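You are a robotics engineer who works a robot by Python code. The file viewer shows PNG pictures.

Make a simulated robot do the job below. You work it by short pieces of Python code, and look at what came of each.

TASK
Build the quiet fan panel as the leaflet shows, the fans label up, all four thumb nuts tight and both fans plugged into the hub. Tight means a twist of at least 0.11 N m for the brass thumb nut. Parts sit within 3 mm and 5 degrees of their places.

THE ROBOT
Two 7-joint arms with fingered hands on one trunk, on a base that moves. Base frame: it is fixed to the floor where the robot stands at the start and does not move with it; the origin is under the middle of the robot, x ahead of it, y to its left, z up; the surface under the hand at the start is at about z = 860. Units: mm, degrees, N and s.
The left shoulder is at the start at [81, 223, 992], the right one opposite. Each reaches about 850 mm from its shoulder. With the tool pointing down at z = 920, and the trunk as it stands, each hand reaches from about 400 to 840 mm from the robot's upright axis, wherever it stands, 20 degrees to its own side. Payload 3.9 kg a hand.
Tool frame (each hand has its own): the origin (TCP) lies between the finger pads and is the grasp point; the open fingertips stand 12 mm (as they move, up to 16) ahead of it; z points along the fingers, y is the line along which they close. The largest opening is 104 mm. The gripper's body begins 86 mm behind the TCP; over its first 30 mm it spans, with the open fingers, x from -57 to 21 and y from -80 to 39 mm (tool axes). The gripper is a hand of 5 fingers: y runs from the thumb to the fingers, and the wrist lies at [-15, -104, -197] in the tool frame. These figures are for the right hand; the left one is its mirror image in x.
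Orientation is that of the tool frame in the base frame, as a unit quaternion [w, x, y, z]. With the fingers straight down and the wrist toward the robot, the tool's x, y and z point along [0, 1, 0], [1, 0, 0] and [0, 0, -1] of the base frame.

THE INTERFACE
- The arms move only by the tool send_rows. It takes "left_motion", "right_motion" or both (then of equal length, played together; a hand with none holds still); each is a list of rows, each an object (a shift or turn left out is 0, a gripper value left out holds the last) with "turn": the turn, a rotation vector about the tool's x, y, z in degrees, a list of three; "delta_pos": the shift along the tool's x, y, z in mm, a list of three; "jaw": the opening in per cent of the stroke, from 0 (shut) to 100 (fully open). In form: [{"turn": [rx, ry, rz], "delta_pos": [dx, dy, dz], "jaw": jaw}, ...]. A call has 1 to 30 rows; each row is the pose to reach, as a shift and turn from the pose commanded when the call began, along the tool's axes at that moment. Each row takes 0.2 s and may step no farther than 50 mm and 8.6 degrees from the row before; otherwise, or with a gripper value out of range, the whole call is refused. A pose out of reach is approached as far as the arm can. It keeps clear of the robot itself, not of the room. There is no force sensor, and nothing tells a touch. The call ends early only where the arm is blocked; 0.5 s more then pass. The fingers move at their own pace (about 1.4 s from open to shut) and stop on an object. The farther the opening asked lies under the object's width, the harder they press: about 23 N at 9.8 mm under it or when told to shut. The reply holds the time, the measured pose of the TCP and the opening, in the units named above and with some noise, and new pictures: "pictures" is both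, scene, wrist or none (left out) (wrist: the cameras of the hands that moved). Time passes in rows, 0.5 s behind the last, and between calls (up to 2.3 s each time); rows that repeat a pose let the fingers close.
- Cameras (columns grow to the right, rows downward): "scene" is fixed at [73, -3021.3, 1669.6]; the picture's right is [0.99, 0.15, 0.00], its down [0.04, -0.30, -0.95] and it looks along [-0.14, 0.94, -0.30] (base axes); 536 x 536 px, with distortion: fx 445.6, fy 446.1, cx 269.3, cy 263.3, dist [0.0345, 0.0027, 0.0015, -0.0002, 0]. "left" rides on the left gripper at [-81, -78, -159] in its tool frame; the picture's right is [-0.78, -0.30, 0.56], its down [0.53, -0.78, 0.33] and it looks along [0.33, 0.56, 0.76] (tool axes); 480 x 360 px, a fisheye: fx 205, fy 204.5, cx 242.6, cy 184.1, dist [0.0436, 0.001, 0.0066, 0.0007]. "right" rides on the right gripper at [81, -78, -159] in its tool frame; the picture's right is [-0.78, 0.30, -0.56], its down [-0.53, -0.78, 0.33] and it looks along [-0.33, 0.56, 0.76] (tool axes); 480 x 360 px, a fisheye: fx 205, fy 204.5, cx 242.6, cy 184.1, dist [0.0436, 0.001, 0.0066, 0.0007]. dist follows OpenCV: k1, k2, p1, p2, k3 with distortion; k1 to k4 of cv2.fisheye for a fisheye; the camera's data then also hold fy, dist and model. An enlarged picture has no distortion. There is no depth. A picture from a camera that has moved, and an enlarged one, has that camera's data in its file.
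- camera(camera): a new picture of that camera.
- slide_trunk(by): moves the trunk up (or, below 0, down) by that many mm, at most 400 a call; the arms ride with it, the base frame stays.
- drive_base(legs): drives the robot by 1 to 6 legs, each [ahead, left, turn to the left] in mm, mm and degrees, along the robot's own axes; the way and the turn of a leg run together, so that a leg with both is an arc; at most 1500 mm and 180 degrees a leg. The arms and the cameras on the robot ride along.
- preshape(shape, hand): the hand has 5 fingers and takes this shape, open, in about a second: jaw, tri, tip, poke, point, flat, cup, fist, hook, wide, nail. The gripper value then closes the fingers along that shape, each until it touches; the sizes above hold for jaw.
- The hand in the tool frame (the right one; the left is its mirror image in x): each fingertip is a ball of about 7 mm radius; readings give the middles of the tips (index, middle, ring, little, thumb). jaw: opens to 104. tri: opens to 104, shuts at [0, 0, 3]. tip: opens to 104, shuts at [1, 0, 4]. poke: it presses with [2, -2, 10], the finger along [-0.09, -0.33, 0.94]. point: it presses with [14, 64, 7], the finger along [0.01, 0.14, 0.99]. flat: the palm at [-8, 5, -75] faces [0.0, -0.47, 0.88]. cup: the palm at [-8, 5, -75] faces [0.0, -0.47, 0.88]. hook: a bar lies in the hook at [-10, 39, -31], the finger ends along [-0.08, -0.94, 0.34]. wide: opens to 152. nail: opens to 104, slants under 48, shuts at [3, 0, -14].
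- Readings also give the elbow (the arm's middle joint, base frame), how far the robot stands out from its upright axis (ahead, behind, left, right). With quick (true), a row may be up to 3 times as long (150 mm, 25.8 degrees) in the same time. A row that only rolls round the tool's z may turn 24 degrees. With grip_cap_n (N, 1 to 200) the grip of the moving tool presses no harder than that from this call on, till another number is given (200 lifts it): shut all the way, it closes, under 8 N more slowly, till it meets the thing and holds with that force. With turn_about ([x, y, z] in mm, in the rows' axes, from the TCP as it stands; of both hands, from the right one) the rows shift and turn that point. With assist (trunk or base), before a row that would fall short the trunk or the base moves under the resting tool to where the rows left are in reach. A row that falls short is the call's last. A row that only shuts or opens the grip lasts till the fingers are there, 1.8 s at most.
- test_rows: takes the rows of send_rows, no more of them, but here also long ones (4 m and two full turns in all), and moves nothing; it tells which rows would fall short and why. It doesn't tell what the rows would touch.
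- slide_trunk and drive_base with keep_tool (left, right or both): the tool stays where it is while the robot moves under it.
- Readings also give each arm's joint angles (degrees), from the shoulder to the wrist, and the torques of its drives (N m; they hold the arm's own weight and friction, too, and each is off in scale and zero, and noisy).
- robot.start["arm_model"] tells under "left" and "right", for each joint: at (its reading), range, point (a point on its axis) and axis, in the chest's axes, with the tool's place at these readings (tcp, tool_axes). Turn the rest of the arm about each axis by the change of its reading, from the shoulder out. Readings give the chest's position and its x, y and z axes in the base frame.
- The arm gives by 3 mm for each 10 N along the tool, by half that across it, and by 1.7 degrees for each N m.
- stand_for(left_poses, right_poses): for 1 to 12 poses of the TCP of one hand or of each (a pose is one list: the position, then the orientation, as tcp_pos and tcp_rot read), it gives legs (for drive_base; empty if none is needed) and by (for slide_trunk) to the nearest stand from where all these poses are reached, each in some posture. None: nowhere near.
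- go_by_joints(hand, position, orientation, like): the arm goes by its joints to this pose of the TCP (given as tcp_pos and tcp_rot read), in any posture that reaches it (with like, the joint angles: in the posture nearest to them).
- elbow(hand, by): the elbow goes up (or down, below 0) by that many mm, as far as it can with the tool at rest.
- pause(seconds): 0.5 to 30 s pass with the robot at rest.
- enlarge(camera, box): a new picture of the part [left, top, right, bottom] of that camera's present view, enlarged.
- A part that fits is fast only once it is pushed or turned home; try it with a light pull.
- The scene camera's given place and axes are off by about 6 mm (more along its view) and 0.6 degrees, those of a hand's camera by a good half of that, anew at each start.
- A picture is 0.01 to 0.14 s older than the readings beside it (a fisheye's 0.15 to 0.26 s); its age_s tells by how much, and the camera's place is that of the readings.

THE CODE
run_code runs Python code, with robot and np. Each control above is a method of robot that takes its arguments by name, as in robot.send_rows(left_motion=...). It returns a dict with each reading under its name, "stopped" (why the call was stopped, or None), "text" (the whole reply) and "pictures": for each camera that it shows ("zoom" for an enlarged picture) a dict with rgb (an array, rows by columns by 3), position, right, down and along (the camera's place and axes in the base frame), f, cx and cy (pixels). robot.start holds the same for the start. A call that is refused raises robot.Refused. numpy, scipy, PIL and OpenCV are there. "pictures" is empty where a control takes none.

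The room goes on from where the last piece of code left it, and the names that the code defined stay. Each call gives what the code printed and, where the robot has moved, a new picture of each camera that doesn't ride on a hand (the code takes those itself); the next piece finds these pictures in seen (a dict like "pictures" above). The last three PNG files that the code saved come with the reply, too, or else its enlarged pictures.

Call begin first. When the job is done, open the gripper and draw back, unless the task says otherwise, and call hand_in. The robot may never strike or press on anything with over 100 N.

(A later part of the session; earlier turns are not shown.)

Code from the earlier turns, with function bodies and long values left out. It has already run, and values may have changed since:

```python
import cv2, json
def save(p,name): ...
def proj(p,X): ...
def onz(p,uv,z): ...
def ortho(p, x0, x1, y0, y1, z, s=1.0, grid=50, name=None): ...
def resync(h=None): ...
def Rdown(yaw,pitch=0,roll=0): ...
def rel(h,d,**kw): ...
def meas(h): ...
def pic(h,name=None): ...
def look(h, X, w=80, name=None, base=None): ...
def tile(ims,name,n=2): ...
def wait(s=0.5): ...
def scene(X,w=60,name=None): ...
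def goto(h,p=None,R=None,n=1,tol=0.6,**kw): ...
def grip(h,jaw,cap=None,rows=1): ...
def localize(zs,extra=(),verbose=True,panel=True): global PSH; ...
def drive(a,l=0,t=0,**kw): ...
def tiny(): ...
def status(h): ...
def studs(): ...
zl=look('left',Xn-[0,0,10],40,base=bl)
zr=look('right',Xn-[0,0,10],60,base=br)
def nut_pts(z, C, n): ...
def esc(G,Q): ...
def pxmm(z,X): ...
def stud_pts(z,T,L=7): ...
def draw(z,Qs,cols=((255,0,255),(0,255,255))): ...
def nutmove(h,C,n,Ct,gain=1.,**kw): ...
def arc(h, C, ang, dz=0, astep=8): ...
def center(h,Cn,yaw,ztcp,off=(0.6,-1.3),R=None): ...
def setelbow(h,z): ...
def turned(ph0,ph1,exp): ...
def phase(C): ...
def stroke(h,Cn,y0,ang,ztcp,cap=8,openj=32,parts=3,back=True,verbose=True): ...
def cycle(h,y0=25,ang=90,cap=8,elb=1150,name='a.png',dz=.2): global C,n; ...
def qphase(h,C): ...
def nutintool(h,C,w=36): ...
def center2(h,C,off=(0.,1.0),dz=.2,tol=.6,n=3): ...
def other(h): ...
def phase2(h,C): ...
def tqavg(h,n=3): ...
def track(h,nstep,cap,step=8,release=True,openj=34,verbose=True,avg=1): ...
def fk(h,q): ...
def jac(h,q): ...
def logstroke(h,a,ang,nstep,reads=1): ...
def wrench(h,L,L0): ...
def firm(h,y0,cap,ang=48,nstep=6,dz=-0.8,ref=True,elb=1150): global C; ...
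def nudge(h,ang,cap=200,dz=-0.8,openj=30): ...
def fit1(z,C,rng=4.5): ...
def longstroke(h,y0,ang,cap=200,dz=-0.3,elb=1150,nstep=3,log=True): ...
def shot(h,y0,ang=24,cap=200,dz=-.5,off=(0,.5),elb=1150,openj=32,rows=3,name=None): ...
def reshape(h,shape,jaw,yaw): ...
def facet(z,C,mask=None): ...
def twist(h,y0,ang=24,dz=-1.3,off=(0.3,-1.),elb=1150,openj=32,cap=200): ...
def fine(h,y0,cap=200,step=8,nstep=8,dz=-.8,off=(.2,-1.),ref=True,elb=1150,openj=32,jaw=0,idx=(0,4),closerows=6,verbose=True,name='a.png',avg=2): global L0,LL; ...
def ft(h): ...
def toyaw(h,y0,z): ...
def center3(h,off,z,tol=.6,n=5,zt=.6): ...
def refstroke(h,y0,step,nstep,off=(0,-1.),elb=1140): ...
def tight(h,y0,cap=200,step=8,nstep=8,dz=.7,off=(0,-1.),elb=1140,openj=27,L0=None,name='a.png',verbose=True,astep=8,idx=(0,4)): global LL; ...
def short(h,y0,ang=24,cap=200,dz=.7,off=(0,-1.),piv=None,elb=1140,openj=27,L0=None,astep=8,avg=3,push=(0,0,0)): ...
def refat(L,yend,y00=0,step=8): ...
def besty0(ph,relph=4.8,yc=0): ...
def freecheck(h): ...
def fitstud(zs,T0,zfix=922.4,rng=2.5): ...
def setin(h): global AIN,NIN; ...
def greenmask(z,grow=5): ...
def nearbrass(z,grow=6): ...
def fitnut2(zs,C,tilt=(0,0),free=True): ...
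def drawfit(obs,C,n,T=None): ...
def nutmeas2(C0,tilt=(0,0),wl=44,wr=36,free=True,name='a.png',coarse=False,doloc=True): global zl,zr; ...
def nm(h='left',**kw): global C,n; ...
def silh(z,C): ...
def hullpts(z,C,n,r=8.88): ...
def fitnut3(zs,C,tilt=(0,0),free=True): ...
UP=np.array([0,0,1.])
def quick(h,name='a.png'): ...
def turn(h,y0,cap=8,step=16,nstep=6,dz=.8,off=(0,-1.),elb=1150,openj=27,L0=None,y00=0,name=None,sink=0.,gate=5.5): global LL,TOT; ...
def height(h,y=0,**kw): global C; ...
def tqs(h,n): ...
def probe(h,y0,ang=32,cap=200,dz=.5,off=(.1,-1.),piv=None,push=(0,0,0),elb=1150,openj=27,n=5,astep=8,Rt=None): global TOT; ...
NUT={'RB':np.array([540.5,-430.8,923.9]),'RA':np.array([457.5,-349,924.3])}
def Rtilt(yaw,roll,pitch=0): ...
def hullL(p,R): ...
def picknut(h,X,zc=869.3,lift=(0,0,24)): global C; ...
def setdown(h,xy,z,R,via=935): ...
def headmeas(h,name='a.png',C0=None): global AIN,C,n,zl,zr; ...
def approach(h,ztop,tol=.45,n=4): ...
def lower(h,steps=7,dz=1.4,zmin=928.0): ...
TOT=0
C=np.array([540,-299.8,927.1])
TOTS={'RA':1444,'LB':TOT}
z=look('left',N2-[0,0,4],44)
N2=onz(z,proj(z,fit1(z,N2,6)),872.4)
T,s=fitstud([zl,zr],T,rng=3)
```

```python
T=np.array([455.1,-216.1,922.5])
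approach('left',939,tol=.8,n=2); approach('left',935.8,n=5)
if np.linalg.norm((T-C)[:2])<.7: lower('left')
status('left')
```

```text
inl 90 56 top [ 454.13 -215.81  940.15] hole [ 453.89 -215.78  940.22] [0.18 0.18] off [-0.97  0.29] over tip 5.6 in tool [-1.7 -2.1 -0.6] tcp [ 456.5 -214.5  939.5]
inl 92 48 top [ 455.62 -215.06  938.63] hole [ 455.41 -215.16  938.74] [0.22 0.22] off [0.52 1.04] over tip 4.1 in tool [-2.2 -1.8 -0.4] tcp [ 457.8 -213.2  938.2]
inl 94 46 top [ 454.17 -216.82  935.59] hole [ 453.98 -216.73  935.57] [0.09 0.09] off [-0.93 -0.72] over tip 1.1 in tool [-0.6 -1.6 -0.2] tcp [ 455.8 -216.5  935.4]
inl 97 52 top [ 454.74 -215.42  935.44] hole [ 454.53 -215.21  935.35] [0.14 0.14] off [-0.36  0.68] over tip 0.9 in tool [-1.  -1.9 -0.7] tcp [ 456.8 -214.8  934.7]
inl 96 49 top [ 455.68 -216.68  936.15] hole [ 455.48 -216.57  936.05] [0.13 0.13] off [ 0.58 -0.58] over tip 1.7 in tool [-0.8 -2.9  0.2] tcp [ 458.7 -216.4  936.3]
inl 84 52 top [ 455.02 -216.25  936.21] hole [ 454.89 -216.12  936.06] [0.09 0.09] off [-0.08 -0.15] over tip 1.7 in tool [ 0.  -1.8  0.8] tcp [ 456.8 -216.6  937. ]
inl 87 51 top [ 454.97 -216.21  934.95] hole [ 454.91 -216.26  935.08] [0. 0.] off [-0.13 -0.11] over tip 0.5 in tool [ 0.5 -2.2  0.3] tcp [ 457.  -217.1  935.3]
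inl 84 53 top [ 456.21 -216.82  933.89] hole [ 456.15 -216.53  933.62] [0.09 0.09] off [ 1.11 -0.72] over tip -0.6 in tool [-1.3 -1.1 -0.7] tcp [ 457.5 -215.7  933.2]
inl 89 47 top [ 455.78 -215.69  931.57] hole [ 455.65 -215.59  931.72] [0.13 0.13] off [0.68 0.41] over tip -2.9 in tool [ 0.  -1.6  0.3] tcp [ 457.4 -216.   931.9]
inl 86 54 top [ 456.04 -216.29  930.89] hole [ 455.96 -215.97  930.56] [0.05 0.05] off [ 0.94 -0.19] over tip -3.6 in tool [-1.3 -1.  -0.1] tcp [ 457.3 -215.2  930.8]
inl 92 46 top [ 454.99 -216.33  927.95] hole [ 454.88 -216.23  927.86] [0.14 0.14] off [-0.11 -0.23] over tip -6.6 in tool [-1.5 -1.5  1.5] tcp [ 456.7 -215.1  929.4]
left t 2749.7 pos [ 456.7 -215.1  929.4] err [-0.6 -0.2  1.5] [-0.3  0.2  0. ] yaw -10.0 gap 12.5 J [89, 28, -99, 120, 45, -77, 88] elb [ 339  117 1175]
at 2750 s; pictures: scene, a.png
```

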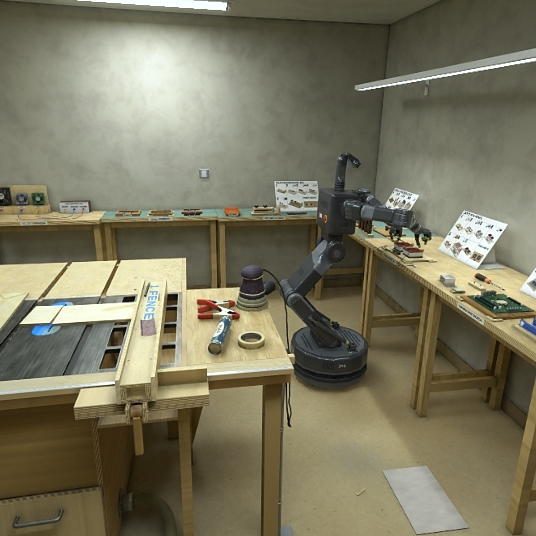

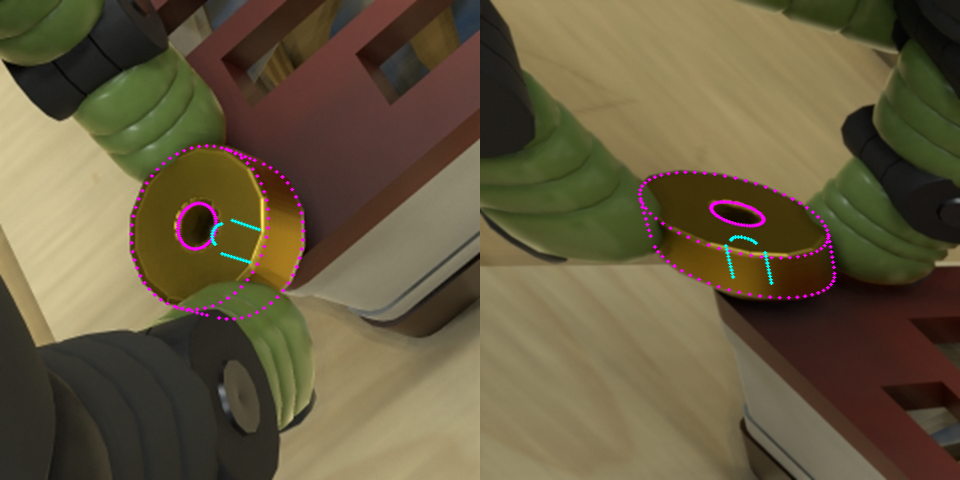

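```python
rel('left',[0,0,-1],hold=2,quiet=True); grip('left',27); resync('left'); rel('left',[0,0,4],quiet=True)
rel('right',[10,-15,0],quiet=True)
TOT=0; C=np.array([455.3,-216.2,927.2]); height('left',-8)
for k in range(2):
    for i in range(5):
        a=turn('left',0,sink=.2,elb=1160); C[2]-=a/360*.7
    wait(.5); height('left',-8)
```

```text
left t 2752.0 pos [ 456.9 -214.6  928.9] err [-0.4  0.3  2. ] [-0.3  0.2  0. ] yaw -10.0 gap 27.5 J [89, 28, -99, 120, 45, -77, 88] elb [ 341  121 1170]
inl 85 52 nut top [ 454.99 -216.25  927.62] tilt [-0. -0.] bottom-tip [-0.1  -0.14 -6.88]
y0 0 cap 8 start [ 0.4 -0.7  1.1] adv 84 total 84 ok | nut [2, 17, 34, 50, 67, 83] x [-0.5, -0.8, -0.8, -0.5, 0.5, 0.9] thumb [-1.5, -0.8, -0.8, 0.0, 0.0, 0.0] Mz []
y0 0 cap 8 start [-0.5 -0.5  0.4] adv 100 total 184 ok | nut [16, 34, 50, 67, 82, 100] x [-0.9, -0.7, -0.4, 0.1, -0.3, 0.3] thumb [-0.4, 0.1, 0.0, 0.0, -1.6, 0.3] Mz []
y0 0 cap 8 start [-0.1 -1.3  0.5] adv 76 total 261 ok | nut [1, 16, 31, 45, 60, 76] x [0.2, 0.2, -0.1, 0.7, 0.2, 1.1] thumb [-0.9, -0.2, -0.2, 0.6, 0.6, 0.6] Mz []
y0 0 cap 8 start [ 0.2 -1.6  0.9] adv 76 total 337 ok | nut [12, 24, 31, 43, 60, 76] x [-1.5, -1.6, -1.4, 0.6, 0.9, 1.2] thumb [-0.2, -0.2, -1.0, -1.3, 0.1, -0.2] Mz []
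y0 0 cap 8 start [-0.2 -1.3  0.7] adv 100 total 437 ok | nut [18, 35, 51, 64, 80, 99] x [-1.1, -0.6, -0.5, -0.5, -0.3, 0.4] thumb [-1.4, 0.1, 0.1, -1.5, -1.5, -0.6] Mz []
inl 86 44 nut top [ 454.38 -217.33  927.98] tilt [-0.  0.] bottom-tip [-0.72 -1.23 -6.52]
y0 0 cap 8 start [ 0.5 -0.8  1.2] adv 84 total 520 ok | nut [3, 19, 36, 50, 67, 84] x [-0.5, 0.7, 0.8, 0.8, 1.2, 2.1] thumb [-0.9, -0.6, 0.0, 0.0, 0.6, 1.0] Mz []
y0 0 cap 8 start [-0.2 -0.8  1.4] adv 98 total 618 ok | nut [15, 31, 48, 63, 80, 98] x [-0.8, -0.8, -0.2, -0.7, -0.4, 0.6] thumb [0.3, -0.1, -0.1, -0.1, -0.1, -0.1] Mz []
y0 0 cap 8 start [-0.1 -0.4  0.9] adv 77 total 695 ok | nut [2, 13, 28, 44, 61, 78] x [-0.0, -0.6, -0.2, 0.0, -0.1, 0.0] thumb [-0.3, -0.3, -0.3, -0.3, -0.3, -0.2] Mz []
y0 0 cap 8 start [ 0.1 -0.8  0.7] adv 101 total 796 ok | nut [18, 34, 50, 67, 85, 101] x [-0.0, -0.1, 0.5, -0.1, 1.4, 1.7] thumb [-0.4, -0.4, -0.3, 0.8, 1.3, 1.3] Mz []
y0 0 cap 8 start [-0.4 -1.7 -0.2] adv 75 total 871 ok | nut [2, 13, 29, 46, 62, 76] x [-0.2, 0.1, 0.6, 1.2, 1.7, 2.1] thumb [-1.5, -1.5, -1.3, -1.3, -1.3, -0.3] Mz []
inl 88 50 nut top [ 454.86 -216.76  926.49] tilt [-0. -0.] bottom-tip [-0.23 -0.66 -8.01]
at 2914 s; pictures: scene, a.png
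```

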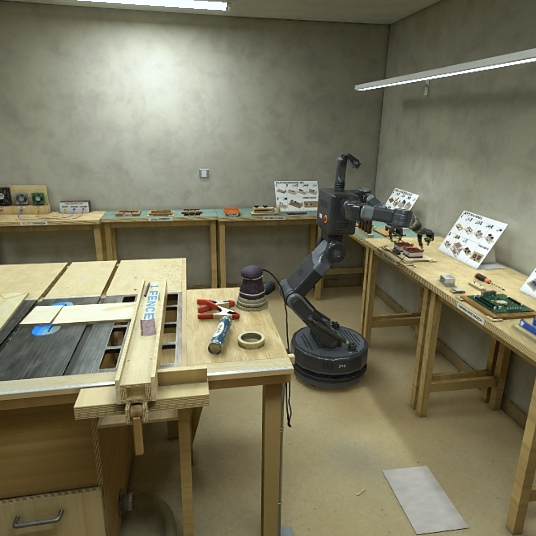

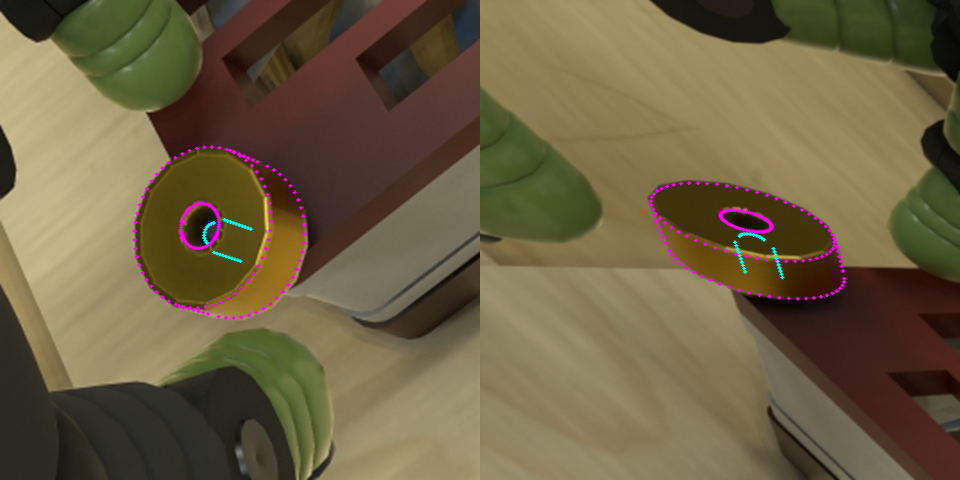

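```python
C[2]=926.1
for i in range(8):
    a=turn('left',0,sink=.2,elb=1160,dz=.9); C[2]-=a/360*.7
    if i==3: wait(.5); height('left',-8)
    if a<50: break
wait(.5); height('left',-8)
```

```text
y0 0 cap 8 start [ 0.3 -1.4  0.8] adv 79 total 950 ok | nut [1, 15, 31, 47, 63, 78] x [-0.8, -0.8, -0.9, 0.7, 0.7, 1.2] thumb [-1.1, -1.5, -0.1, -0.1, -0.1, -0.1] Mz []
y0 0 cap 8 start [ 0.6 -0.8  0.9] adv 98 total 1048 ok | nut [16, 32, 49, 67, 83, 97] x [0.1, -0.7, -0.3, 0.6, 1.6, 1.5] thumb [-0.6, -0.9, 0.0, 0.7, 1.0, 0.1] Mz []
y0 0 cap 8 start [-0.2 -0.8  0.5] adv 78 total 1126 ok | nut [3, 13, 30, 44, 60, 79] x [0.0, 0.0, 0.0, 0.1, 1.1, 1.2] thumb [-0.7, -0.7, -0.4, -0.9, -0.5, -0.5] Mz []
y0 0 cap 8 start [-0.3 -1.7  0.1] adv 74 total 1200 ok | nut [5, 15, 31, 46, 59, 74] x [-0.9, -1.3, -0.5, -0.6, 0.3, -0.2] thumb [-1.3, -1.3, 0.6, 0.6, 0.6, 1.0] Mz []
inl 106 44 nut top [ 454.85 -216.52  925.81] tilt [-0.1 -0. ] bottom-tip [-0.24 -0.42 -8.69]
y0 0 cap 8 start [ 0.1 -1.6  1. ] adv 96 total 1296 ok | nut [17, 33, 49, 65, 81, 96] x [-0.6, -0.4, 0.6, 0.2, 0.5, 0.8] thumb [0.3, 0.3, 0.3, 0.3, 0.3, 0.3] Mz []
y0 0 cap 8 start [ 0.5 -0.9  0.7] adv 68 total 1364 ok | nut [1, 14, 30, 44, 59, 71] x [-1.2, -0.4, -0.4, -0.4, 0.8, 0.4] thumb [-2.3, -0.4, 0.1, 0.1, 0.1, 0.2] Mz []
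y0 0 cap 8 start [ 0.6 -0.7  1. ] adv 1 total 1365 OFF | nut [1, 2, 2, 2, 3, 5] x [-0.4, 1.4, 2.7, 3.3, 4.2, 6.1] thumb [-1.7, -1.7, -1.7, 0.2, -1.5, -1.5] Mz []
inl 3 47 nut top [ 456.13 -218.38  926.11] tilt [-0. -0.] bottom-tip [ 1.03 -2.27 -8.39]
at 3025 s; pictures: scene, a.png
```

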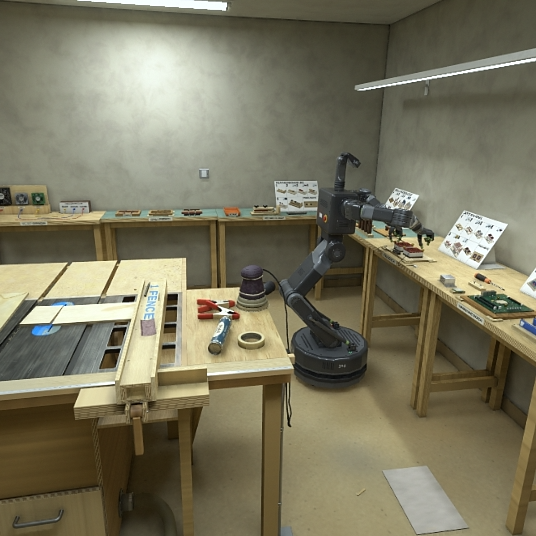

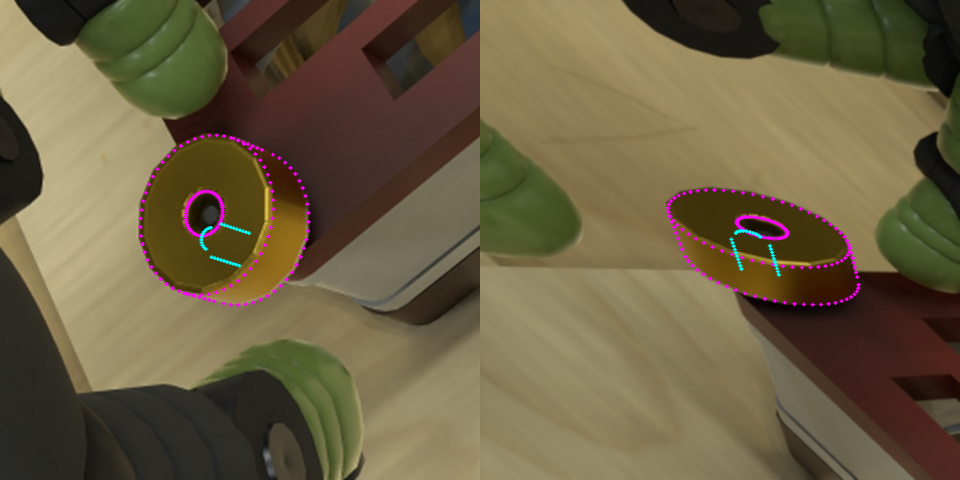

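```python
C=np.array([456,-217.5,924.9])
LREF=refstroke('left',0,8,8,elb=1160); toyaw('left',0,C[2]+8)
for cap in (8,11,11,14,14,18,18):
    turn('left',-8,cap=cap,step=8,nstep=5,elb=1160,L0=LREF,y00=0,dz=.3,off=(.4,-1))
tiny()
```

```text
y0 -8 cap 8 start [ 0.3 -0.8  0.5] adv 1 total 1367 ok | nut [0, 1, 3, 3, 1] x [-0.9, -1.6, -1.5, -3.0, -5.1] thumb [-2.1, -3.0, -0.1, 0.3, 0.7] Mz [0.02, 0.06, 0.11, 0.1, 0.1]
y0 -8 cap 11 start [ 0.5 -0.9 -0.3] adv 6 total 1373 ok | nut [0, 4, 7, 7, 8] x [0.2, 0.6, -0.1, 3.2, 3.7] thumb [-1.1, -1.9, -1.9, -0.6, -2.0] Mz [-0.0, 0.09, 0.19, 0.08, 0.09]
y0 -8 cap 11 start [ 0.7 -0.5 -0. ] adv 1 total 1374 ok | nut [2, 2, 4, 1, 2] x [0.2, -0.5, -0.4, 3.1, 4.3] thumb [-1.2, -3.1, -3.1, -0.7, -1.9] Mz [0.06, 0.08, 0.14, 0.1, 0.09]
y0 -8 cap 14 start [ 0.5 -1.1  0.8] adv 20 total 1394 ok | nut [-1, 0, 3, 10, 18] x [-0.3, -0.9, -1.4, -1.0, -0.6] thumb [-1.6, -2.8, -2.8, -2.8, -1.5] Mz [-0.06, -0.02, 0.13, 0.14, 0.12]
y0 -8 cap 14 start [ 0.6 -0.4  0.4] adv 1 total 1395 ok | nut [2, 1, 1, 1, 3] x [-1.2, 1.7, -0.8, 0.5, 1.0] thumb [-3.6, -2.4, -0.9, -2.9, -2.9] Mz [0.03, 0.01, 0.06, 0.01, 0.07]
y0 -8 cap 18 start [-0.1 -0.3 -0.3] adv 13 total 1408 OFF | nut [2, 2, 3, 2] x [-1.1, -2.5, -3.2, -6.6] thumb [-1.5, -2.7, -0.2, 2.3] Mz [-0.02, 0.03, 0.16, -0.04]
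y0 -8 cap 18 start [-0.3 -0.8 -0.2] adv 7 total 1415 ok | nut [2, 4, 5, 6, 8] x [-2.6, -3.9, -2.3, -2.3, -3.3] thumb [-0.6, -2.0, -2.0, -3.1, -3.6] Mz [0.11, 0.1, 0.13, 0.08, 0.15]
at 3136 s; pictures: scene, t.png
```

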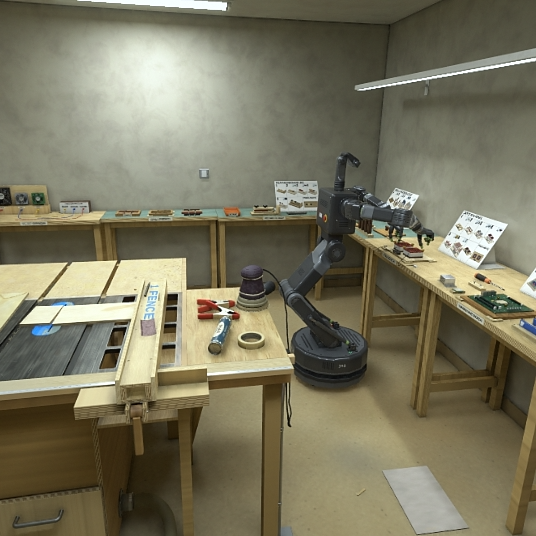

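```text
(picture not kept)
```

```python
for i,y0 in enumerate((-6,-12,-18,-24,-9,-15,-21,-3)):
    turn('left',y0,cap=200 if i%2==0 else 20,step=10,nstep=4,elb=1160,L0=LREF,y00=0,dz=.2,off=(.5,-1))
tiny()
```

```text
y0 -6 cap 200 start [ 0.8 -0.6  0.7] adv 14 total 1429 ok | nut [2, 2, 5, 14] x [-3.2, -3.7, -4.3, -4.4] thumb [1.4, -0.4, -3.2, -2.0] Mz [0.11, 0.12, 0.19, 0.14]
y0 -12 cap 20 start [ 0.  -1.4  0.9] adv 28 total 1457 ok | nut [3, 3, 14, 28] x [0.1, -1.0, -1.0, 0.2] thumb [-1.8, -4.1, -2.4, -2.3] Mz [0.08, 0.19, 0.16, 0.18]
y0 -18 cap 200 start [ 0.5 -1.3  0. ] adv 0 total 1458 ok | nut [1, 0, 1, 1] x [-0.8, -1.0, -0.8, -0.3] thumb [-0.4, -2.2, -3.7, -3.8] Mz [0.05, -0.0, -0.03, 0.2]
y0 -24 cap 20 start [ 0.1 -1.7  0.7] adv -6 total 1452 OFF | nut [-1, -1, 1, 2] x [0.8, -0.0, -0.2, 5.6] thumb [-0.5, -3.3, -3.7, 1.6] Mz [0.05, 0.06, 0.13, 0.03]
y0 -9 cap 200 start [ 0.6 -1.8  0. ] adv 8 total 1460 ok | nut [7, 5, 6, 8] x [0.2, 1.8, 2.1, 2.0] thumb [-2.1, -2.1, -3.2, -4.2] Mz [0.1, 0.1, 0.05, 0.12]
y0 -15 cap 20 start [-0.7 -1.5 -1.1] adv 1 total 1461 OFF | nut [2, 1, 1] x [-1.6, -3.6, -7.3] thumb [-2.5, 0.1, 4.0] Mz [0.07, 0.16, 0.08]
y0 -21 cap 200 start [ 1.3 -1.3  0.6] adv 25 total 1486 OFF | nut [2, 1, 14] x [2.7, 2.0, 9.8] thumb [-3.0, -3.7, -3.6] Mz [0.06, 0.1, 0.06]
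y0 -3 cap 20 start [ 0.2 -0.8  0.8] adv 1 total 1487 OFF | nut [3, 1, 0] x [-0.5, -1.9, -7.6] thumb [-2.5, -4.7, 5.1] Mz [0.06, 0.0, 0.0]
at 3237 s; pictures: scene, t.png
```

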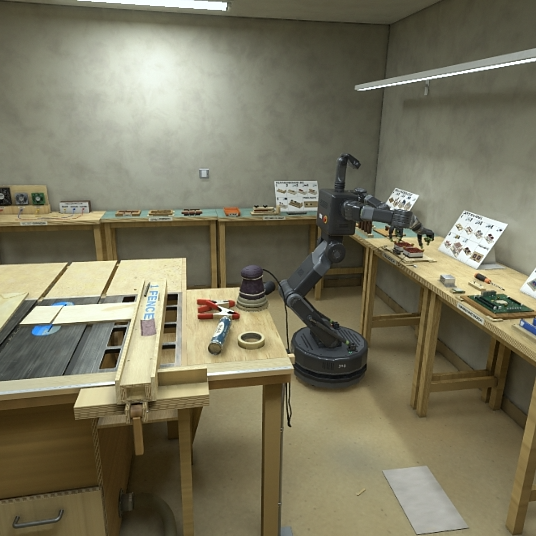

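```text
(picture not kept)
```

```python
NUT['LA']=C.copy(); TOTS['LA']=1461
def tonut(k,h='left',yaw=-5):
    global C,TOT,T
    resync(h); rel(h,[0,0,955-meas(h)[0][2]],step=12,quiet=True)
    C=NUT[k].copy(); TOT=TOTS.get(k,0); T=np.r_[C[:2],922.4]
    goto(h,[C[0]+1,C[1],955],Rdown(yaw),n=0,step=20,quiet=True); goto(h,[C[0]+1,C[1],937],Rdown(yaw),n=0,step=8,quiet=True); wait(.5)
    a,X,pt,z=nutintool(h,C); C[:2]=X[:2]; print(k,np.round(X,1),np.round(a,1),facet(z,fit1(z,C)))
resync(); rel('right',[0,0,30],quiet=True); goto('right',[600,-545,960.],Rdown(20,-15),n=0,step=25)
tonut('LB'); C[2]=925.0
LREF=refstroke('left',0,8,8,elb=1150); toyaw('left',0,C[2]+8)
for i in range(6):
    a=turn('left',0,sink=.1,dz=.7); C[2]-=a/360*.7
    if a<50: break
tiny()
```

```text
right t 3239.8 pos [ 599.9 -547.   959.5] err [-0.1 -2.  -0.5] [-0.2  0.   0. ] yaw 20.1 gap 32.7 J [102, 65, -115, 100, -116, 25, -144] elb [ 211 -762 1205]
LB [ 539.7 -298.5  924.9] [-0.9  1.2 14.6] (22.2, 5.23)
y0 0 cap 8 start [-0.6 -1.1  0.3] adv 96 total 1201 ok | nut [16, 33, 49, 65, 80, 96] x [-0.7, -0.4, -0.3, -0.1, -0.6, -0.2] thumb [-1.0, -1.0, -0.9, 0.8, -0.9, -1.3] Mz []
y0 0 cap 8 start [-0.3 -1.6  0.8] adv 57 total 1258 ok | nut [1, 6, 23, 38, 54, 58] x [0.6, 0.7, 0.9, 0.5, 1.3, 2.9] thumb [-1.5, -1.9, -1.0, -0.4, -0.4, 0.0] Mz []
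y0 0 cap 8 start [-0.7 -1.4  0.4] adv 66 total 1324 ok | nut [6, 21, 37, 52, 66, 67] x [-1.3, -0.9, -0.2, -0.1, -0.2, 1.6] thumb [-1.4, -1.4, -1.1, -1.1, -1.1, -1.3] Mz []
y0 0 cap 8 start [ 0.1 -1.6  0.9] adv 31 total 1355 ok | nut [1, 1, 5, 21, 32, 32] x [-1.1, -0.4, -0.6, -0.4, 2.0, 0.8] thumb [-1.6, -0.3, -1.1, -1.1, -0.2, 1.6] Mz []
at 3326 s; pictures: scene, t.png
```

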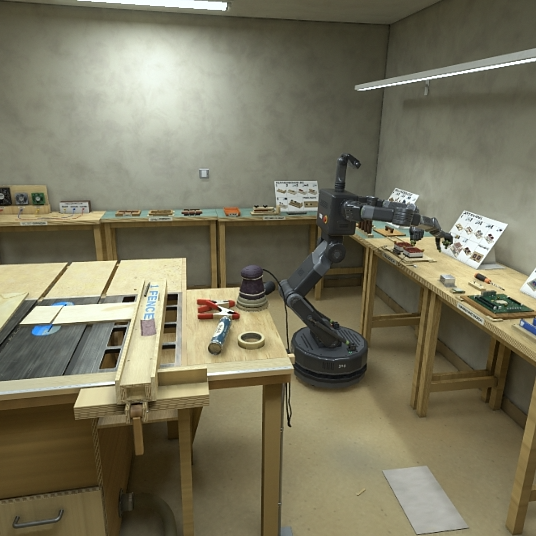

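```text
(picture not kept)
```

```python
C[2]=924.5
for cap,y0 in ((14,-4),(14,-12),(20,-6),(20,-14),(200,-8),(20,-18),(200,-2),(20,-10),(200,-16),(20,-22)):
    turn('left',y0,cap=cap,step=10,nstep=4,elb=1150,L0=LREF,y00=0,dz=.6,off=(.4,-1))
tiny()
```

```text
y0 -4 cap 14 start [ 0.8 -0.4  0.4] adv 8 total 1363 ok | nut [2, 1, 3, 9] x [2.5, 1.4, 0.4, 1.1] thumb [-3.5, -4.2, -3.3, -3.3] Mz [0.02, 0.06, 0.15, 0.04]
y0 -12 cap 14 start [ 0.9 -0.7  0.3] adv 16 total 1378 OFF | nut [0, 0, 1, 4] x [-0.4, -0.4, -0.7, 7.7] thumb [-0.9, -1.4, -3.5, -0.1] Mz [0.01, 0.11, 0.03, 0.09]
y0 -6 cap 20 start [ 0.8 -0.6  1. ] adv 15 total 1393 ok | nut [0, 2, 4, 16] x [0.1, -0.1, -0.5, -0.3] thumb [-1.3, -3.2, -5.6, -3.8] Mz [-0.0, 0.1, 0.1, 0.08]
y0 -14 cap 20 start [-0.2 -1.   0.5] adv 7 total 1400 ok | nut [2, 0, 2, 6] x [0.1, -0.0, -0.4, -0.9] thumb [1.1, -1.6, -4.3, -3.6] Mz [-0.05, 0.04, 0.12, 0.16]
y0 -8 cap 200 start [-0.4  0.2 -0.5] adv 27 total 1427 ok | nut [1, 6, 14, 28] x [-1.3, -1.2, -0.9, -0.4] thumb [-3.2, -3.5, -3.5, -1.1] Mz [0.06, 0.17, 0.17, 0.16]
y0 -18 cap 20 start [ 0.9 -1.   0.9] adv 1 total 1428 ok | nut [1, 1, 2, 2] x [-1.4, 0.4, -0.4, 5.0] thumb [-0.9, -0.9, -1.7, -0.4] Mz [0.02, 0.04, 0.01, 0.09]
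y0 -2 cap 200 start [ 0.6 -1.1  1.1] adv 18 total 1446 OFF | nut [2, 2, 14, 18] x [-0.6, -2.2, -0.9, -5.0] thumb [-2.9, -5.2, -2.9, 5.3] Mz [0.09, 0.07, 0.2, 0.03]
y0 -10 cap 20 start [ 0.7 -0.8  0.6] adv 13 total 1459 ok | nut [0, 1, 4, 15] x [0.3, -0.2, -1.3, -1.0] thumb [-1.3, -3.9, -4.4, -4.3] Mz [0.04, 0.13, 0.12, 0.18]
y0 -16 cap 200 start [ 1.2 -1.1  0.8] adv -1 total 1459 OFF | nut [0, 0, 1, 0] x [-0.2, 0.5, -0.1, 9.8] thumb [-1.5, -2.7, -4.8, -1.7] Mz [0.0, 0.11, 0.11, 0.11]
y0 -22 cap 20 start [ 0.5 -1.   0.6] adv 12 total 1471 ok | nut [2, 1, 2, 11] x [0.3, -1.2, -1.9, -1.4] thumb [-1.9, -4.3, -4.8, -4.8] Mz [0.11, 0.04, 0.18, 0.15]
at 3454 s; pictures: scene, t.png
```

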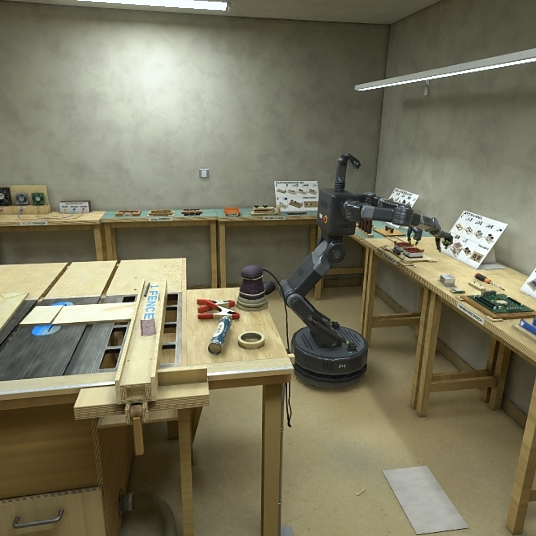

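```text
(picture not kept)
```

```python
C[2]=924.3
def autostroke(n,caps=(20,),relph=None,nstep=5,step=10,dz=.6,yc=-10,elb=1150,off=(.3,-1)):
    out=[]
    for i in range(n):
        ph=qphase('left',C)[0][0]; rp=(i*7.3)%25.7 if relph is None else relph; y0=besty0(ph,rp,yc); print('rel %.0f'%rp,end=' ')
        out.append(turn('left',y0,cap=caps[i%len(caps)],step=step,nstep=nstep,elb=elb,L0=LREF,y00=0,dz=dz,off=off,gate=4))
    tiny(); return out
autostroke(9)
```

```text
rel 0 y0 -8 cap 20 start [ 0.1 -1.4 -0.1] adv -1 total 1471 OFF | nut [1, 1, 1] x [0.1, -0.3, 12.7] thumb [-1.8, -1.8, -2.0] Mz [0.16, 0.04, 0.05]
rel 7 y0 -15 cap 20 start [ 0.  -0.5  0.5] adv 1 total 1471 OFF | nut [1] x [-4.1] thumb [0.2] Mz [0.09]
rel 15 y0 3 cap 20 start [ 0.3 -1.6  0.7] adv 1 total 1472 OFF | nut [0, 0, 2, -2] x [-0.4, -0.6, -1.2, 11.5] thumb [-2.3, -3.8, -5.9, 0.8] Mz [-0.03, 0.05, 0.17, 0.03]
rel 22 y0 -5 cap 20 start [ 0.4 -2.2 -0.5] adv -0 total 1472 OFF | nut [1, 2, 1, -1] x [-0.2, -0.3, 3.8, 10.5] thumb [-2.4, -3.2, -1.7, -1.2] Mz [0.06, 0.16, 0.18, 0.06]
rel 4 y0 -13 cap 20 start [-0.3 -0.5  0.4] adv 0 total 1472 OFF | nut [3, 1, 1, 2, 0] x [-0.1, 2.4, 2.9, 0.7, 5.8] thumb [-2.9, -2.8, -4.2, -3.0, -0.8] Mz [0.09, 0.12, 0.05, 0.09, 0.17]
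rel 11 y0 -20 cap 20 start [ 0.5 -1.3  0.1] adv 0 total 1473 OFF | nut [2, 0] x [-3.0, -4.7] thumb [-1.4, -4.2] Mz [0.06, 0.07]
rel 18 y0 -2 cap 20 start [-0.2 -1.   0.8] adv -1 total 1472 OFF | nut [1, 1, 1, -2] x [-0.5, -0.7, 0.8, 11.7] thumb [-1.9, -4.0, -2.7, -3.2] Mz [0.07, 0.1, 0.13, 0.05]
rel 25 y0 -9 cap 20 start [ 0.4 -0.6 -0.1] adv 1 total 1473 OFF | nut [2, 2, 0, 2, 12] x [-0.2, -1.7, 2.1, 3.9, 3.7] thumb [-3.0, -4.8, -4.2, -2.3, -5.1] Mz [0.12, 0.1, 0.06, 0.05, 0.07]
rel 7 y0 -17 cap 20 start [ 0.6 -1.   0.4] adv 26 total 1498 OFF | nut [1, 1, 1, 17] x [2.3, 2.6, 3.0, 13.0] thumb [-0.7, -1.8, -4.9, -5.7] Mz [0.09, 0.1, 0.08, 0.04]
at 3559 s; pictures: scene, t.png
```

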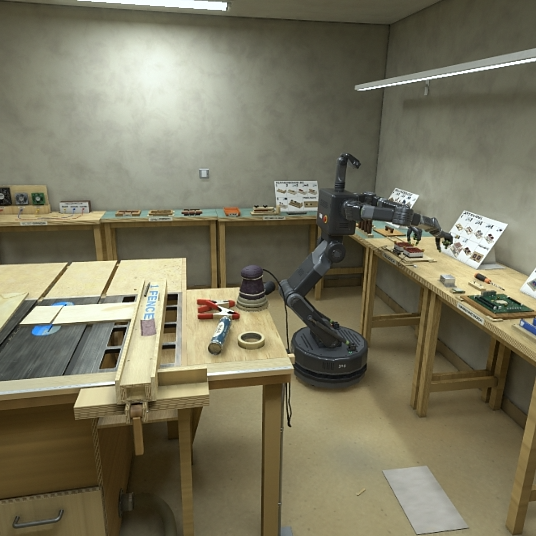

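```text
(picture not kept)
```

```python
NUT['LB']=C.copy(); TOTS['LB']=1472; REFS={'LB':LREF}
tonut('LA'); C[2]=924.4
LREF=refstroke('left',4,8,9,elb=1160); toyaw('left',0,C[2]+8); REFS['LA']=LREF
def autostroke(n,caps=(20,),nstep=4,step=10.5,dz=.6,yc=-10,elb=1150,off=(.3,-1),still=6,r0=0):
    out=[]; k=0
    for i in range(n):
        ph=qphase('left',C)[0][0]; rp=(r0+i*7.3)%25.7; y0=besty0(ph,rp,yc); print('ph %.1f rel %.0f'%(ph,rp),end=' ')
        a=turn('left',y0,cap=caps[i%len(caps)],step=step,nstep=nstep,elb=elb,L0=LREF,y00=4,dz=dz,off=off,gate=4); out.append(a)
        k=k+1 if abs((a+12.85)%25.71-12.85)<2.5 else 0
        if k>=still: break
    tiny(); return out
autostroke(12,elb=1160,dz=.6)
```

```text
LA [ 456.8 -216.4  924.9] [-1.2 -0.8 14.1] (1.3, 5.04)
ph 1.6 rel 0 y0 2 cap 20 start [-0.6 -0.8  0.1] adv -3 total 1458 OFF | nut [-1, 0, -1] x [-1.5, -2.4, -5.8] thumb [-2.7, -4.2, 6.1] Mz [-0.02, 0.14, -0.02]
ph 4.0 rel 7 y0 -3 cap 20 start [ 0.1 -1.4  0.2] adv 3 total 1462 OFF | nut [1, 2, 0] x [-0.9, -1.7, -7.0] thumb [-2.5, -4.0, 5.3] Mz [0.09, 0.11, -0.05]
ph 0.9 rel 15 y0 -14 cap 20 start [ 0.3 -1.6  0.1] adv 0 total 1462 OFF | nut [1, 2, -1] x [-0.9, -3.2, -6.1] thumb [-2.3, 0.8, 5.0] Mz [0.12, 0.13, 0.08]
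ph 0.6 rel 22 y0 -21 cap 20 start [ 0.6 -1.4  0.9] adv 26 total 1488 OFF | nut [2, 1, 15] x [3.5, 3.0, 9.7] thumb [-0.6, -3.2, -4.3] Mz [0.08, 0.03, 0.06]
ph 0.0 rel 4 y0 -3 cap 20 start [-0.3 -1.5  0.6] adv -1 total 1487 OFF | nut [0, 2, 0] x [-1.2, -2.2, -6.6] thumb [-2.2, -4.4, 3.8] Mz [0.01, 0.12, 0.06]
ph 1.3 rel 11 y0 -10 cap 20 start [ 0.8 -1.1  1.2] adv 25 total 1512 OFF | nut [1, 2, 2, 16] x [-1.4, -1.5, 4.1, 10.4] thumb [-2.8, -4.5, -1.8, 0.3] Mz [0.01, 0.16, 0.09, 0.04]
ph 1.6 rel 18 y0 -16 cap 20 start [-0.2 -0.6  1. ] adv 1 total 1513 OFF | nut [0, 2] x [-2.1, -3.9] thumb [-1.0, -0.9] Mz [0.09, 0.11]
ph 0.9 rel 25 y0 1 cap 20 start [ 0.3 -0.6  0.3] adv -0 total 1512 OFF | nut [4] x [-0.4] thumb [-7.5] Mz [-0.06]
at 3675 s; pictures: scene, t.png
```

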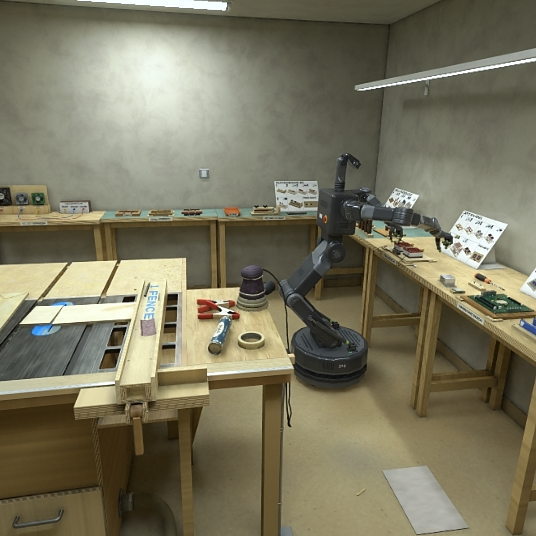

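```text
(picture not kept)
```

```python
NUT['LA']=C.copy(); TOTS['LA']=1462
resync(); rel('left',[0,0,40],step=12,quiet=True); goto('right',[570,-600,1010.],Rdown(0,-10),n=0,step=25)
drive(0,-60,0)
tonut('RA'); C[2]=924.3
LREF=refstroke('left',4,8,9,elb=1150); toyaw('left',0,C[2]+8); REFS['RA']=LREF
autostroke(12,dz=.6)
```

```text
right t 3677.4 pos [ 569.7 -603.2 1011.9] err [-0.3 -3.2  1.9] [ 0.5 -0.3  0.4] yaw 0.3 gap 32.7 J [111, 72, -112, 108, -119, 48, -129] elb [ 174 -778 1217]
elbows [ 343.   56. 1203.] [ 175. -839. 1214.] base [  33.8 -310.5] 1.3 chest [  15. -312. 1185.] [-298.0, 94.0]
RA [ 455.6 -347.3  924.3] [ 1.  -2.1 14.6] (13.1, 4.06)
ph 14.6 rel 0 y0 -11 cap 20 start [-0.1 -1.6  0.9] adv 0 total 1444 OFF | nut [0, 1] x [-3.7, -4.4] thumb [-1.4, -2.7] Mz [0.06, 0.14]
ph 13.0 rel 7 y0 -20 cap 20 start [ 0.5 -0.7  0.6] adv -2 total 1442 OFF | nut [0, 0, 0, 0] x [-3.1, -1.1, -3.5, -4.3] thumb [-1.8, -1.8, -5.4, 5.4] Mz [0.05, 0.09, 0.2, 0.03]
ph 15.0 rel 15 y0 0 cap 20 start [ 0.5 -1.1  0.3] adv -1 total 1442 OFF | nut [0, 2, 3, -2] x [-0.4, -0.7, 4.3, 12.3] thumb [-2.9, -5.6, -3.2, -0.8] Mz [0.01, 0.05, 0.17, 0.06]
ph 15.1 rel 22 y0 -7 cap 20 start [-0.2 -0.8  0.4] adv 1 total 1442 OFF | nut [3, 2] x [-0.3, -4.0] thumb [-0.7, -0.8] Mz [0.05, 0.17]
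ph 14.0 rel 4 y0 -15 cap 20 start [ 0.1 -1.5  0. ] adv 0 total 1443 OFF | nut [4] x [8.6] thumb [-4.4] Mz [-0.09]
ph 13.7 rel 11 y0 -23 cap 20 start [ 1.1 -1.3  0.8] adv -1 total 1442 OFF | nut [0, 0] x [0.9, 5.4] thumb [-0.8, 0.2] Mz [-0.01, -0.01]
at 3768 s; pictures: scene, t.png
```

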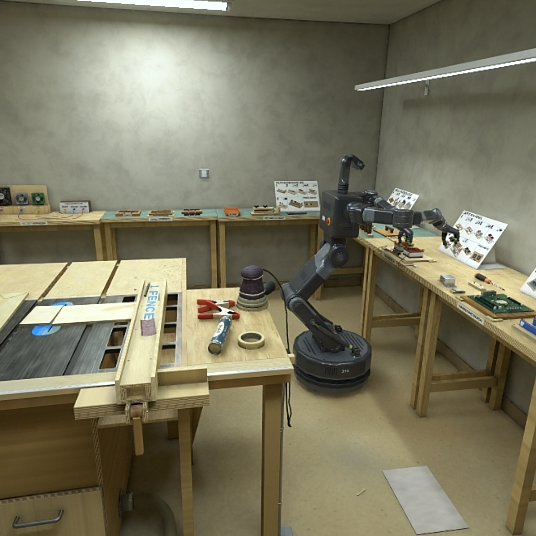

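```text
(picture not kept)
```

```python
NUT['RA']=C.copy(); TOTS['RA']=1442
resync(); rel('left',[0,0,40],step=12,quiet=True)
drive(0,-50,0)
tonut('RB'); C[2]=924.1
LREF=refstroke('left',4,8,9,elb=1150); toyaw('left',0,C[2]+8); REFS['RB']=LREF
autostroke(14,dz=.7,caps=(20,200),r0=4.8)
```

```text
elbows [ 356.  -16. 1199.] [ 178. -890. 1215.] base [  35.7 -360.6] 1.1 chest [  17. -363. 1180.] [-295.0, 96.0]
RB [ 540.6 -430.5  923.9] [ 2.  -2.  13.3] (10.9, 4.65)
ph 11.0 rel 5 y0 -20 cap 20 start [-0.4 -1.2  0.4] adv 0 total 0 ok | nut [0, 1, 0, 2] x [1.0, 0.2, 1.5, 2.1] thumb [-1.0, -4.2, -4.2, -4.8] Mz [0.01, 0.05, 0.08, 0.14]
ph 10.3 rel 12 y0 -2 cap 200 start [ 0.2 -1.1  0.8] adv 7 total 7 OFF | nut [1, 2, 9, 6] x [-0.4, -2.8, -3.4, -6.7] thumb [-3.1, 0.0, 0.0, 5.3] Mz [0.06, 0.18, 0.18, 0.09]
ph 4.0 rel 19 y0 -15 cap 20 start [ 0.3 -1.3  0.6] adv 1 total 8 ok | nut [1, 0, 2, 3] x [-0.2, 1.8, -0.2, -0.5] thumb [-0.7, -1.2, -3.2, -5.4] Mz [0.07, 0.03, 0.16, 0.18]
ph 3.3 rel 1 y0 2 cap 200 start [-0.1 -1.1  0.9] adv 2 total 10 OFF | nut [0, 1, 3] x [-0.5, -1.2, 5.6] thumb [-2.0, -5.0, -0.2] Mz [-0.04, 0.09, 0.17]
ph 1.1 rel 8 y0 -7 cap 20 start [ 0.4 -0.7  0.7] adv 1 total 11 ok | nut [1, 1, 2, 3] x [-0.2, 2.5, 3.1, 1.5] thumb [-3.6, -2.1, -3.4, -3.6] Mz [0.08, 0.12, 0.11, 0.13]
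ph 0.7 rel 16 y0 -15 cap 200 start [ 0.2 -1.1  1.1] adv 1 total 12 OFF | nut [1, 2] x [-2.7, -4.3] thumb [-1.4, -2.8] Mz [0.02, 0.07]
ph 0.2 rel 23 y0 -23 cap 20 start [ 0.9 -1.1  1.3] adv 25 total 36 OFF | nut [0, 16] x [0.1, 10.7] thumb [-0.9, -1.3] Mz [0.05, -0.02]
ph 1.4 rel 4 y0 -3 cap 200 start [ 0.5 -1.   0.4] adv 1 total 38 OFF | nut [1, 3, 1, -4] x [0.7, -0.3, 3.7, 8.5] thumb [-2.8, -4.9, -3.1, -3.8] Mz [0.09, 0.17, 0.12, -0.0]
at 3888 s; pictures: scene, t.png
```

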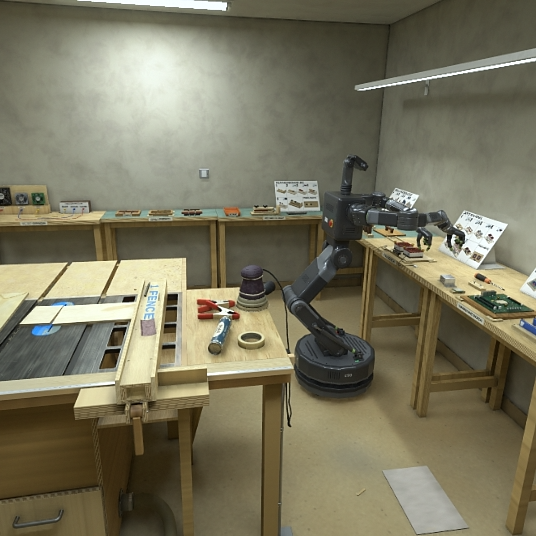

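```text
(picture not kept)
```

```python
NUT['RB']=C.copy()
resync(); rel('left',[0,0,55],step=12,quiet=True)
goto('left',[600,-360,1000],Rdown(-10,-25),n=0); wait(.5)
b=pic('left'); save(b,'b.png')
z=look('left',[800,-400,935],70,base=b); z2=look('left',[800,-505,935],70,base=b);tile([z,z2],'a.png')
```

```text
left t 3891.5 pos [ 599.  -359.4 1000.8] err [-1.   0.6  0.8] [-0.3  0.  -0. ] yaw -9.9 gap 30.3 J [91, 23, -96, 105, 24, -70, 86] elb [ 358  -19 1166]
at 3892 s; pictures: scene, b.png, a.png
```

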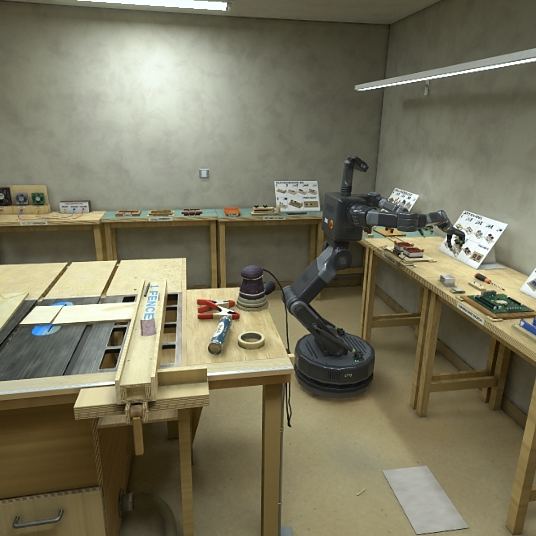

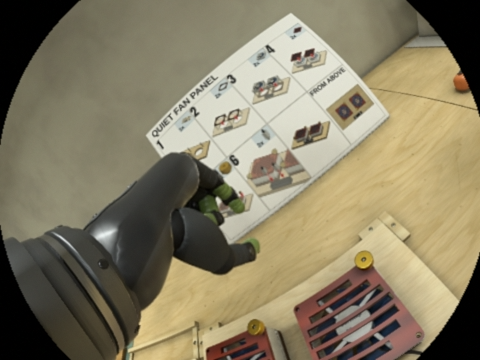

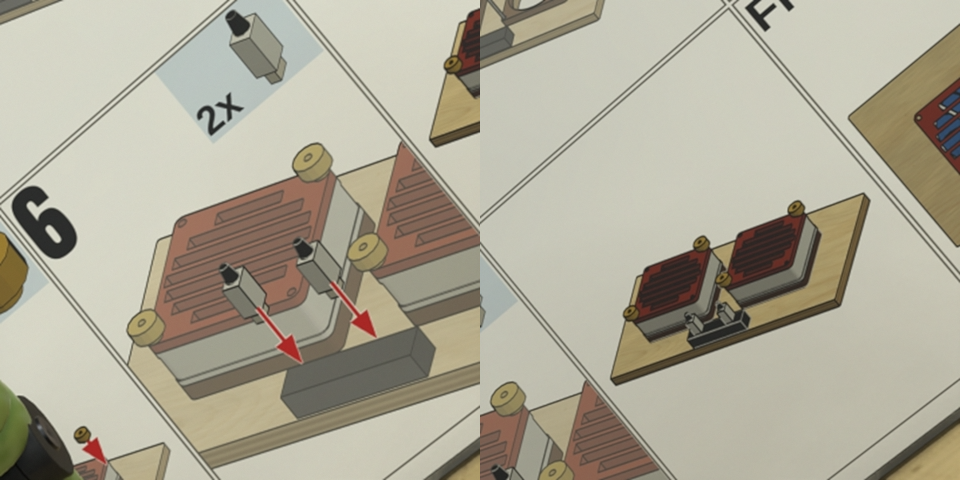

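```python
resync(); goto('left',[540,-330,1000],Rdown(-10,0),n=0,quiet=True)
drive(-85,0,0)
goto('right',[470,-640,930],Rdown(0,0),n=0,step=20)
goto('left',[440,-400,965],Rdown(-20,0),n=0,step=20); wait(.5)
bl=pic('left'); br=pic('right'); PR=np.array([420,-600,866.])
zr=look('right',PR,70,base=br); zl=look('left',PR,44,base=bl)
tile([bl,br,zl,zr],'a.png')
```

```text
elbows [ 268.   -6. 1202.] [  95. -890. 1216.] base [ -48.8 -361.7] 1.2 chest [ -68. -365. 1184.] [-298.0, 93.0]
right t 3897.6 pos [ 473.1 -640.7  929.4] err [ 3.1 -0.7 -0.6] [-0.  -0.   0.1] yaw 0.1 gap 32.7 J [102, 60, -113, 108, -123, 53, -116] elb [ 157 -856 1208]
left t 3899.1 pos [ 441.4 -397.8  964.2] err [ 1.4  2.2 -0.8] [-0.1 -0.1  0.2] yaw -19.8 gap 30.2 J [91, 17, -93, 100, 54, -71, 69] elb [ 284  -49 1181]
at 3900 s; pictures: scene, a.png
```

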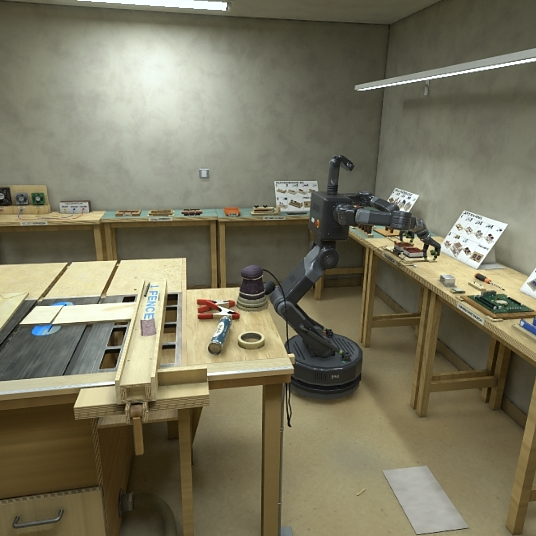

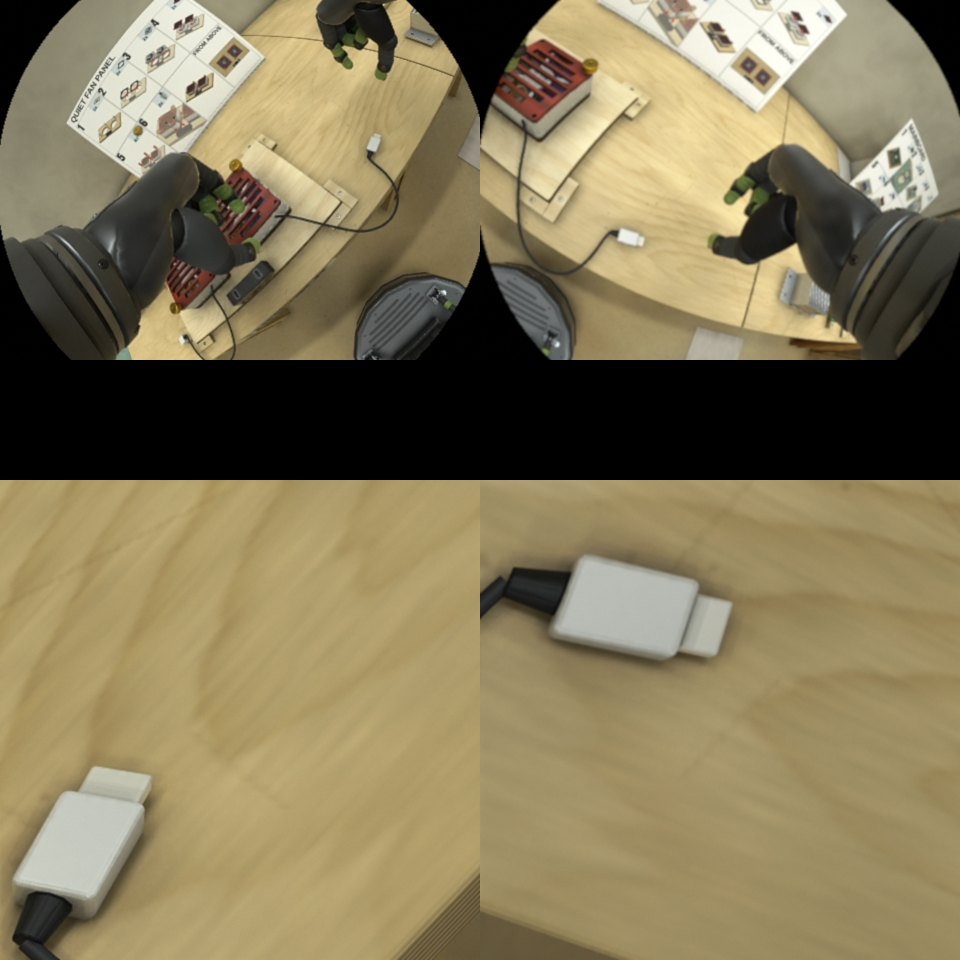

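```python
PR=onz(zr,(145,127),868); print(PR)
zr=look('right',PR,40,base=br); zl=look('left',PR-[0,0,2],36,base=bl)
ins=lambda b,P: 10<proj(b,P)[0]<470 and 5<proj(b,P)[1]<355
LT=[[500,-520,862],[440,-560,862],[420,-480,865],[520,-620,861],[620,-520,861]]
localize([look('left',P,100,base=bl) for P in LT if ins(bl,P)],[zl,bl]); localize([look('right',P,100,base=br) for P in LT if ins(br,P)],[zr,br])
zs_=scene(PR,16)
def gridz(z,step=40):
    im=np.ascontiguousarray(z['rgb'].astype(np.uint8)); im=cv2.resize(im,None,fx=1.5,fy=1.5,interpolation=cv2.INTER_CUBIC)
    for v in range(0,480,step):
        cv2.line(im,(int(v*1.5),0),(int(v*1.5),8),(0,255,255),1); cv2.putText(im,str(v),(int(v*1.5)+2,20),0,.38,(0,0,255),1); cv2.line(im,(0,int(v*1.5)),(8,int(v*1.5)),(0,255,255),1); cv2.putText(im,str(v),(10,int(v*1.5)+4),0,.38,(0,0,255),1)
    return im
tile([zl,zr,zs_],'a.png',3)
o=[np.asarray(ortho(z,PR[0]-25,PR[0]+25,PR[1]-25,PR[1]+25,869,s=10,grid=10)) for z in (zl,zr)]; tile(o,'b.png')
```

```text
[ 424.23965902 -573.53179825  868.        ]
loc left inl table 61 panel 17 of 104 shift [-1.  -0.9  0.7] tcp-reading [-1.1 -1.4  0.7] panel shift [ 0.94  0.79 -0.01]
loc right inl table 32 panel 2 of 40 shift [-0.9  0.2 -0.1] tcp-reading [-1.1  0.6 -0.2] panel shift [0.36 0.81 0.1 ]
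at 3900 s; pictures: a.png, b.png
```

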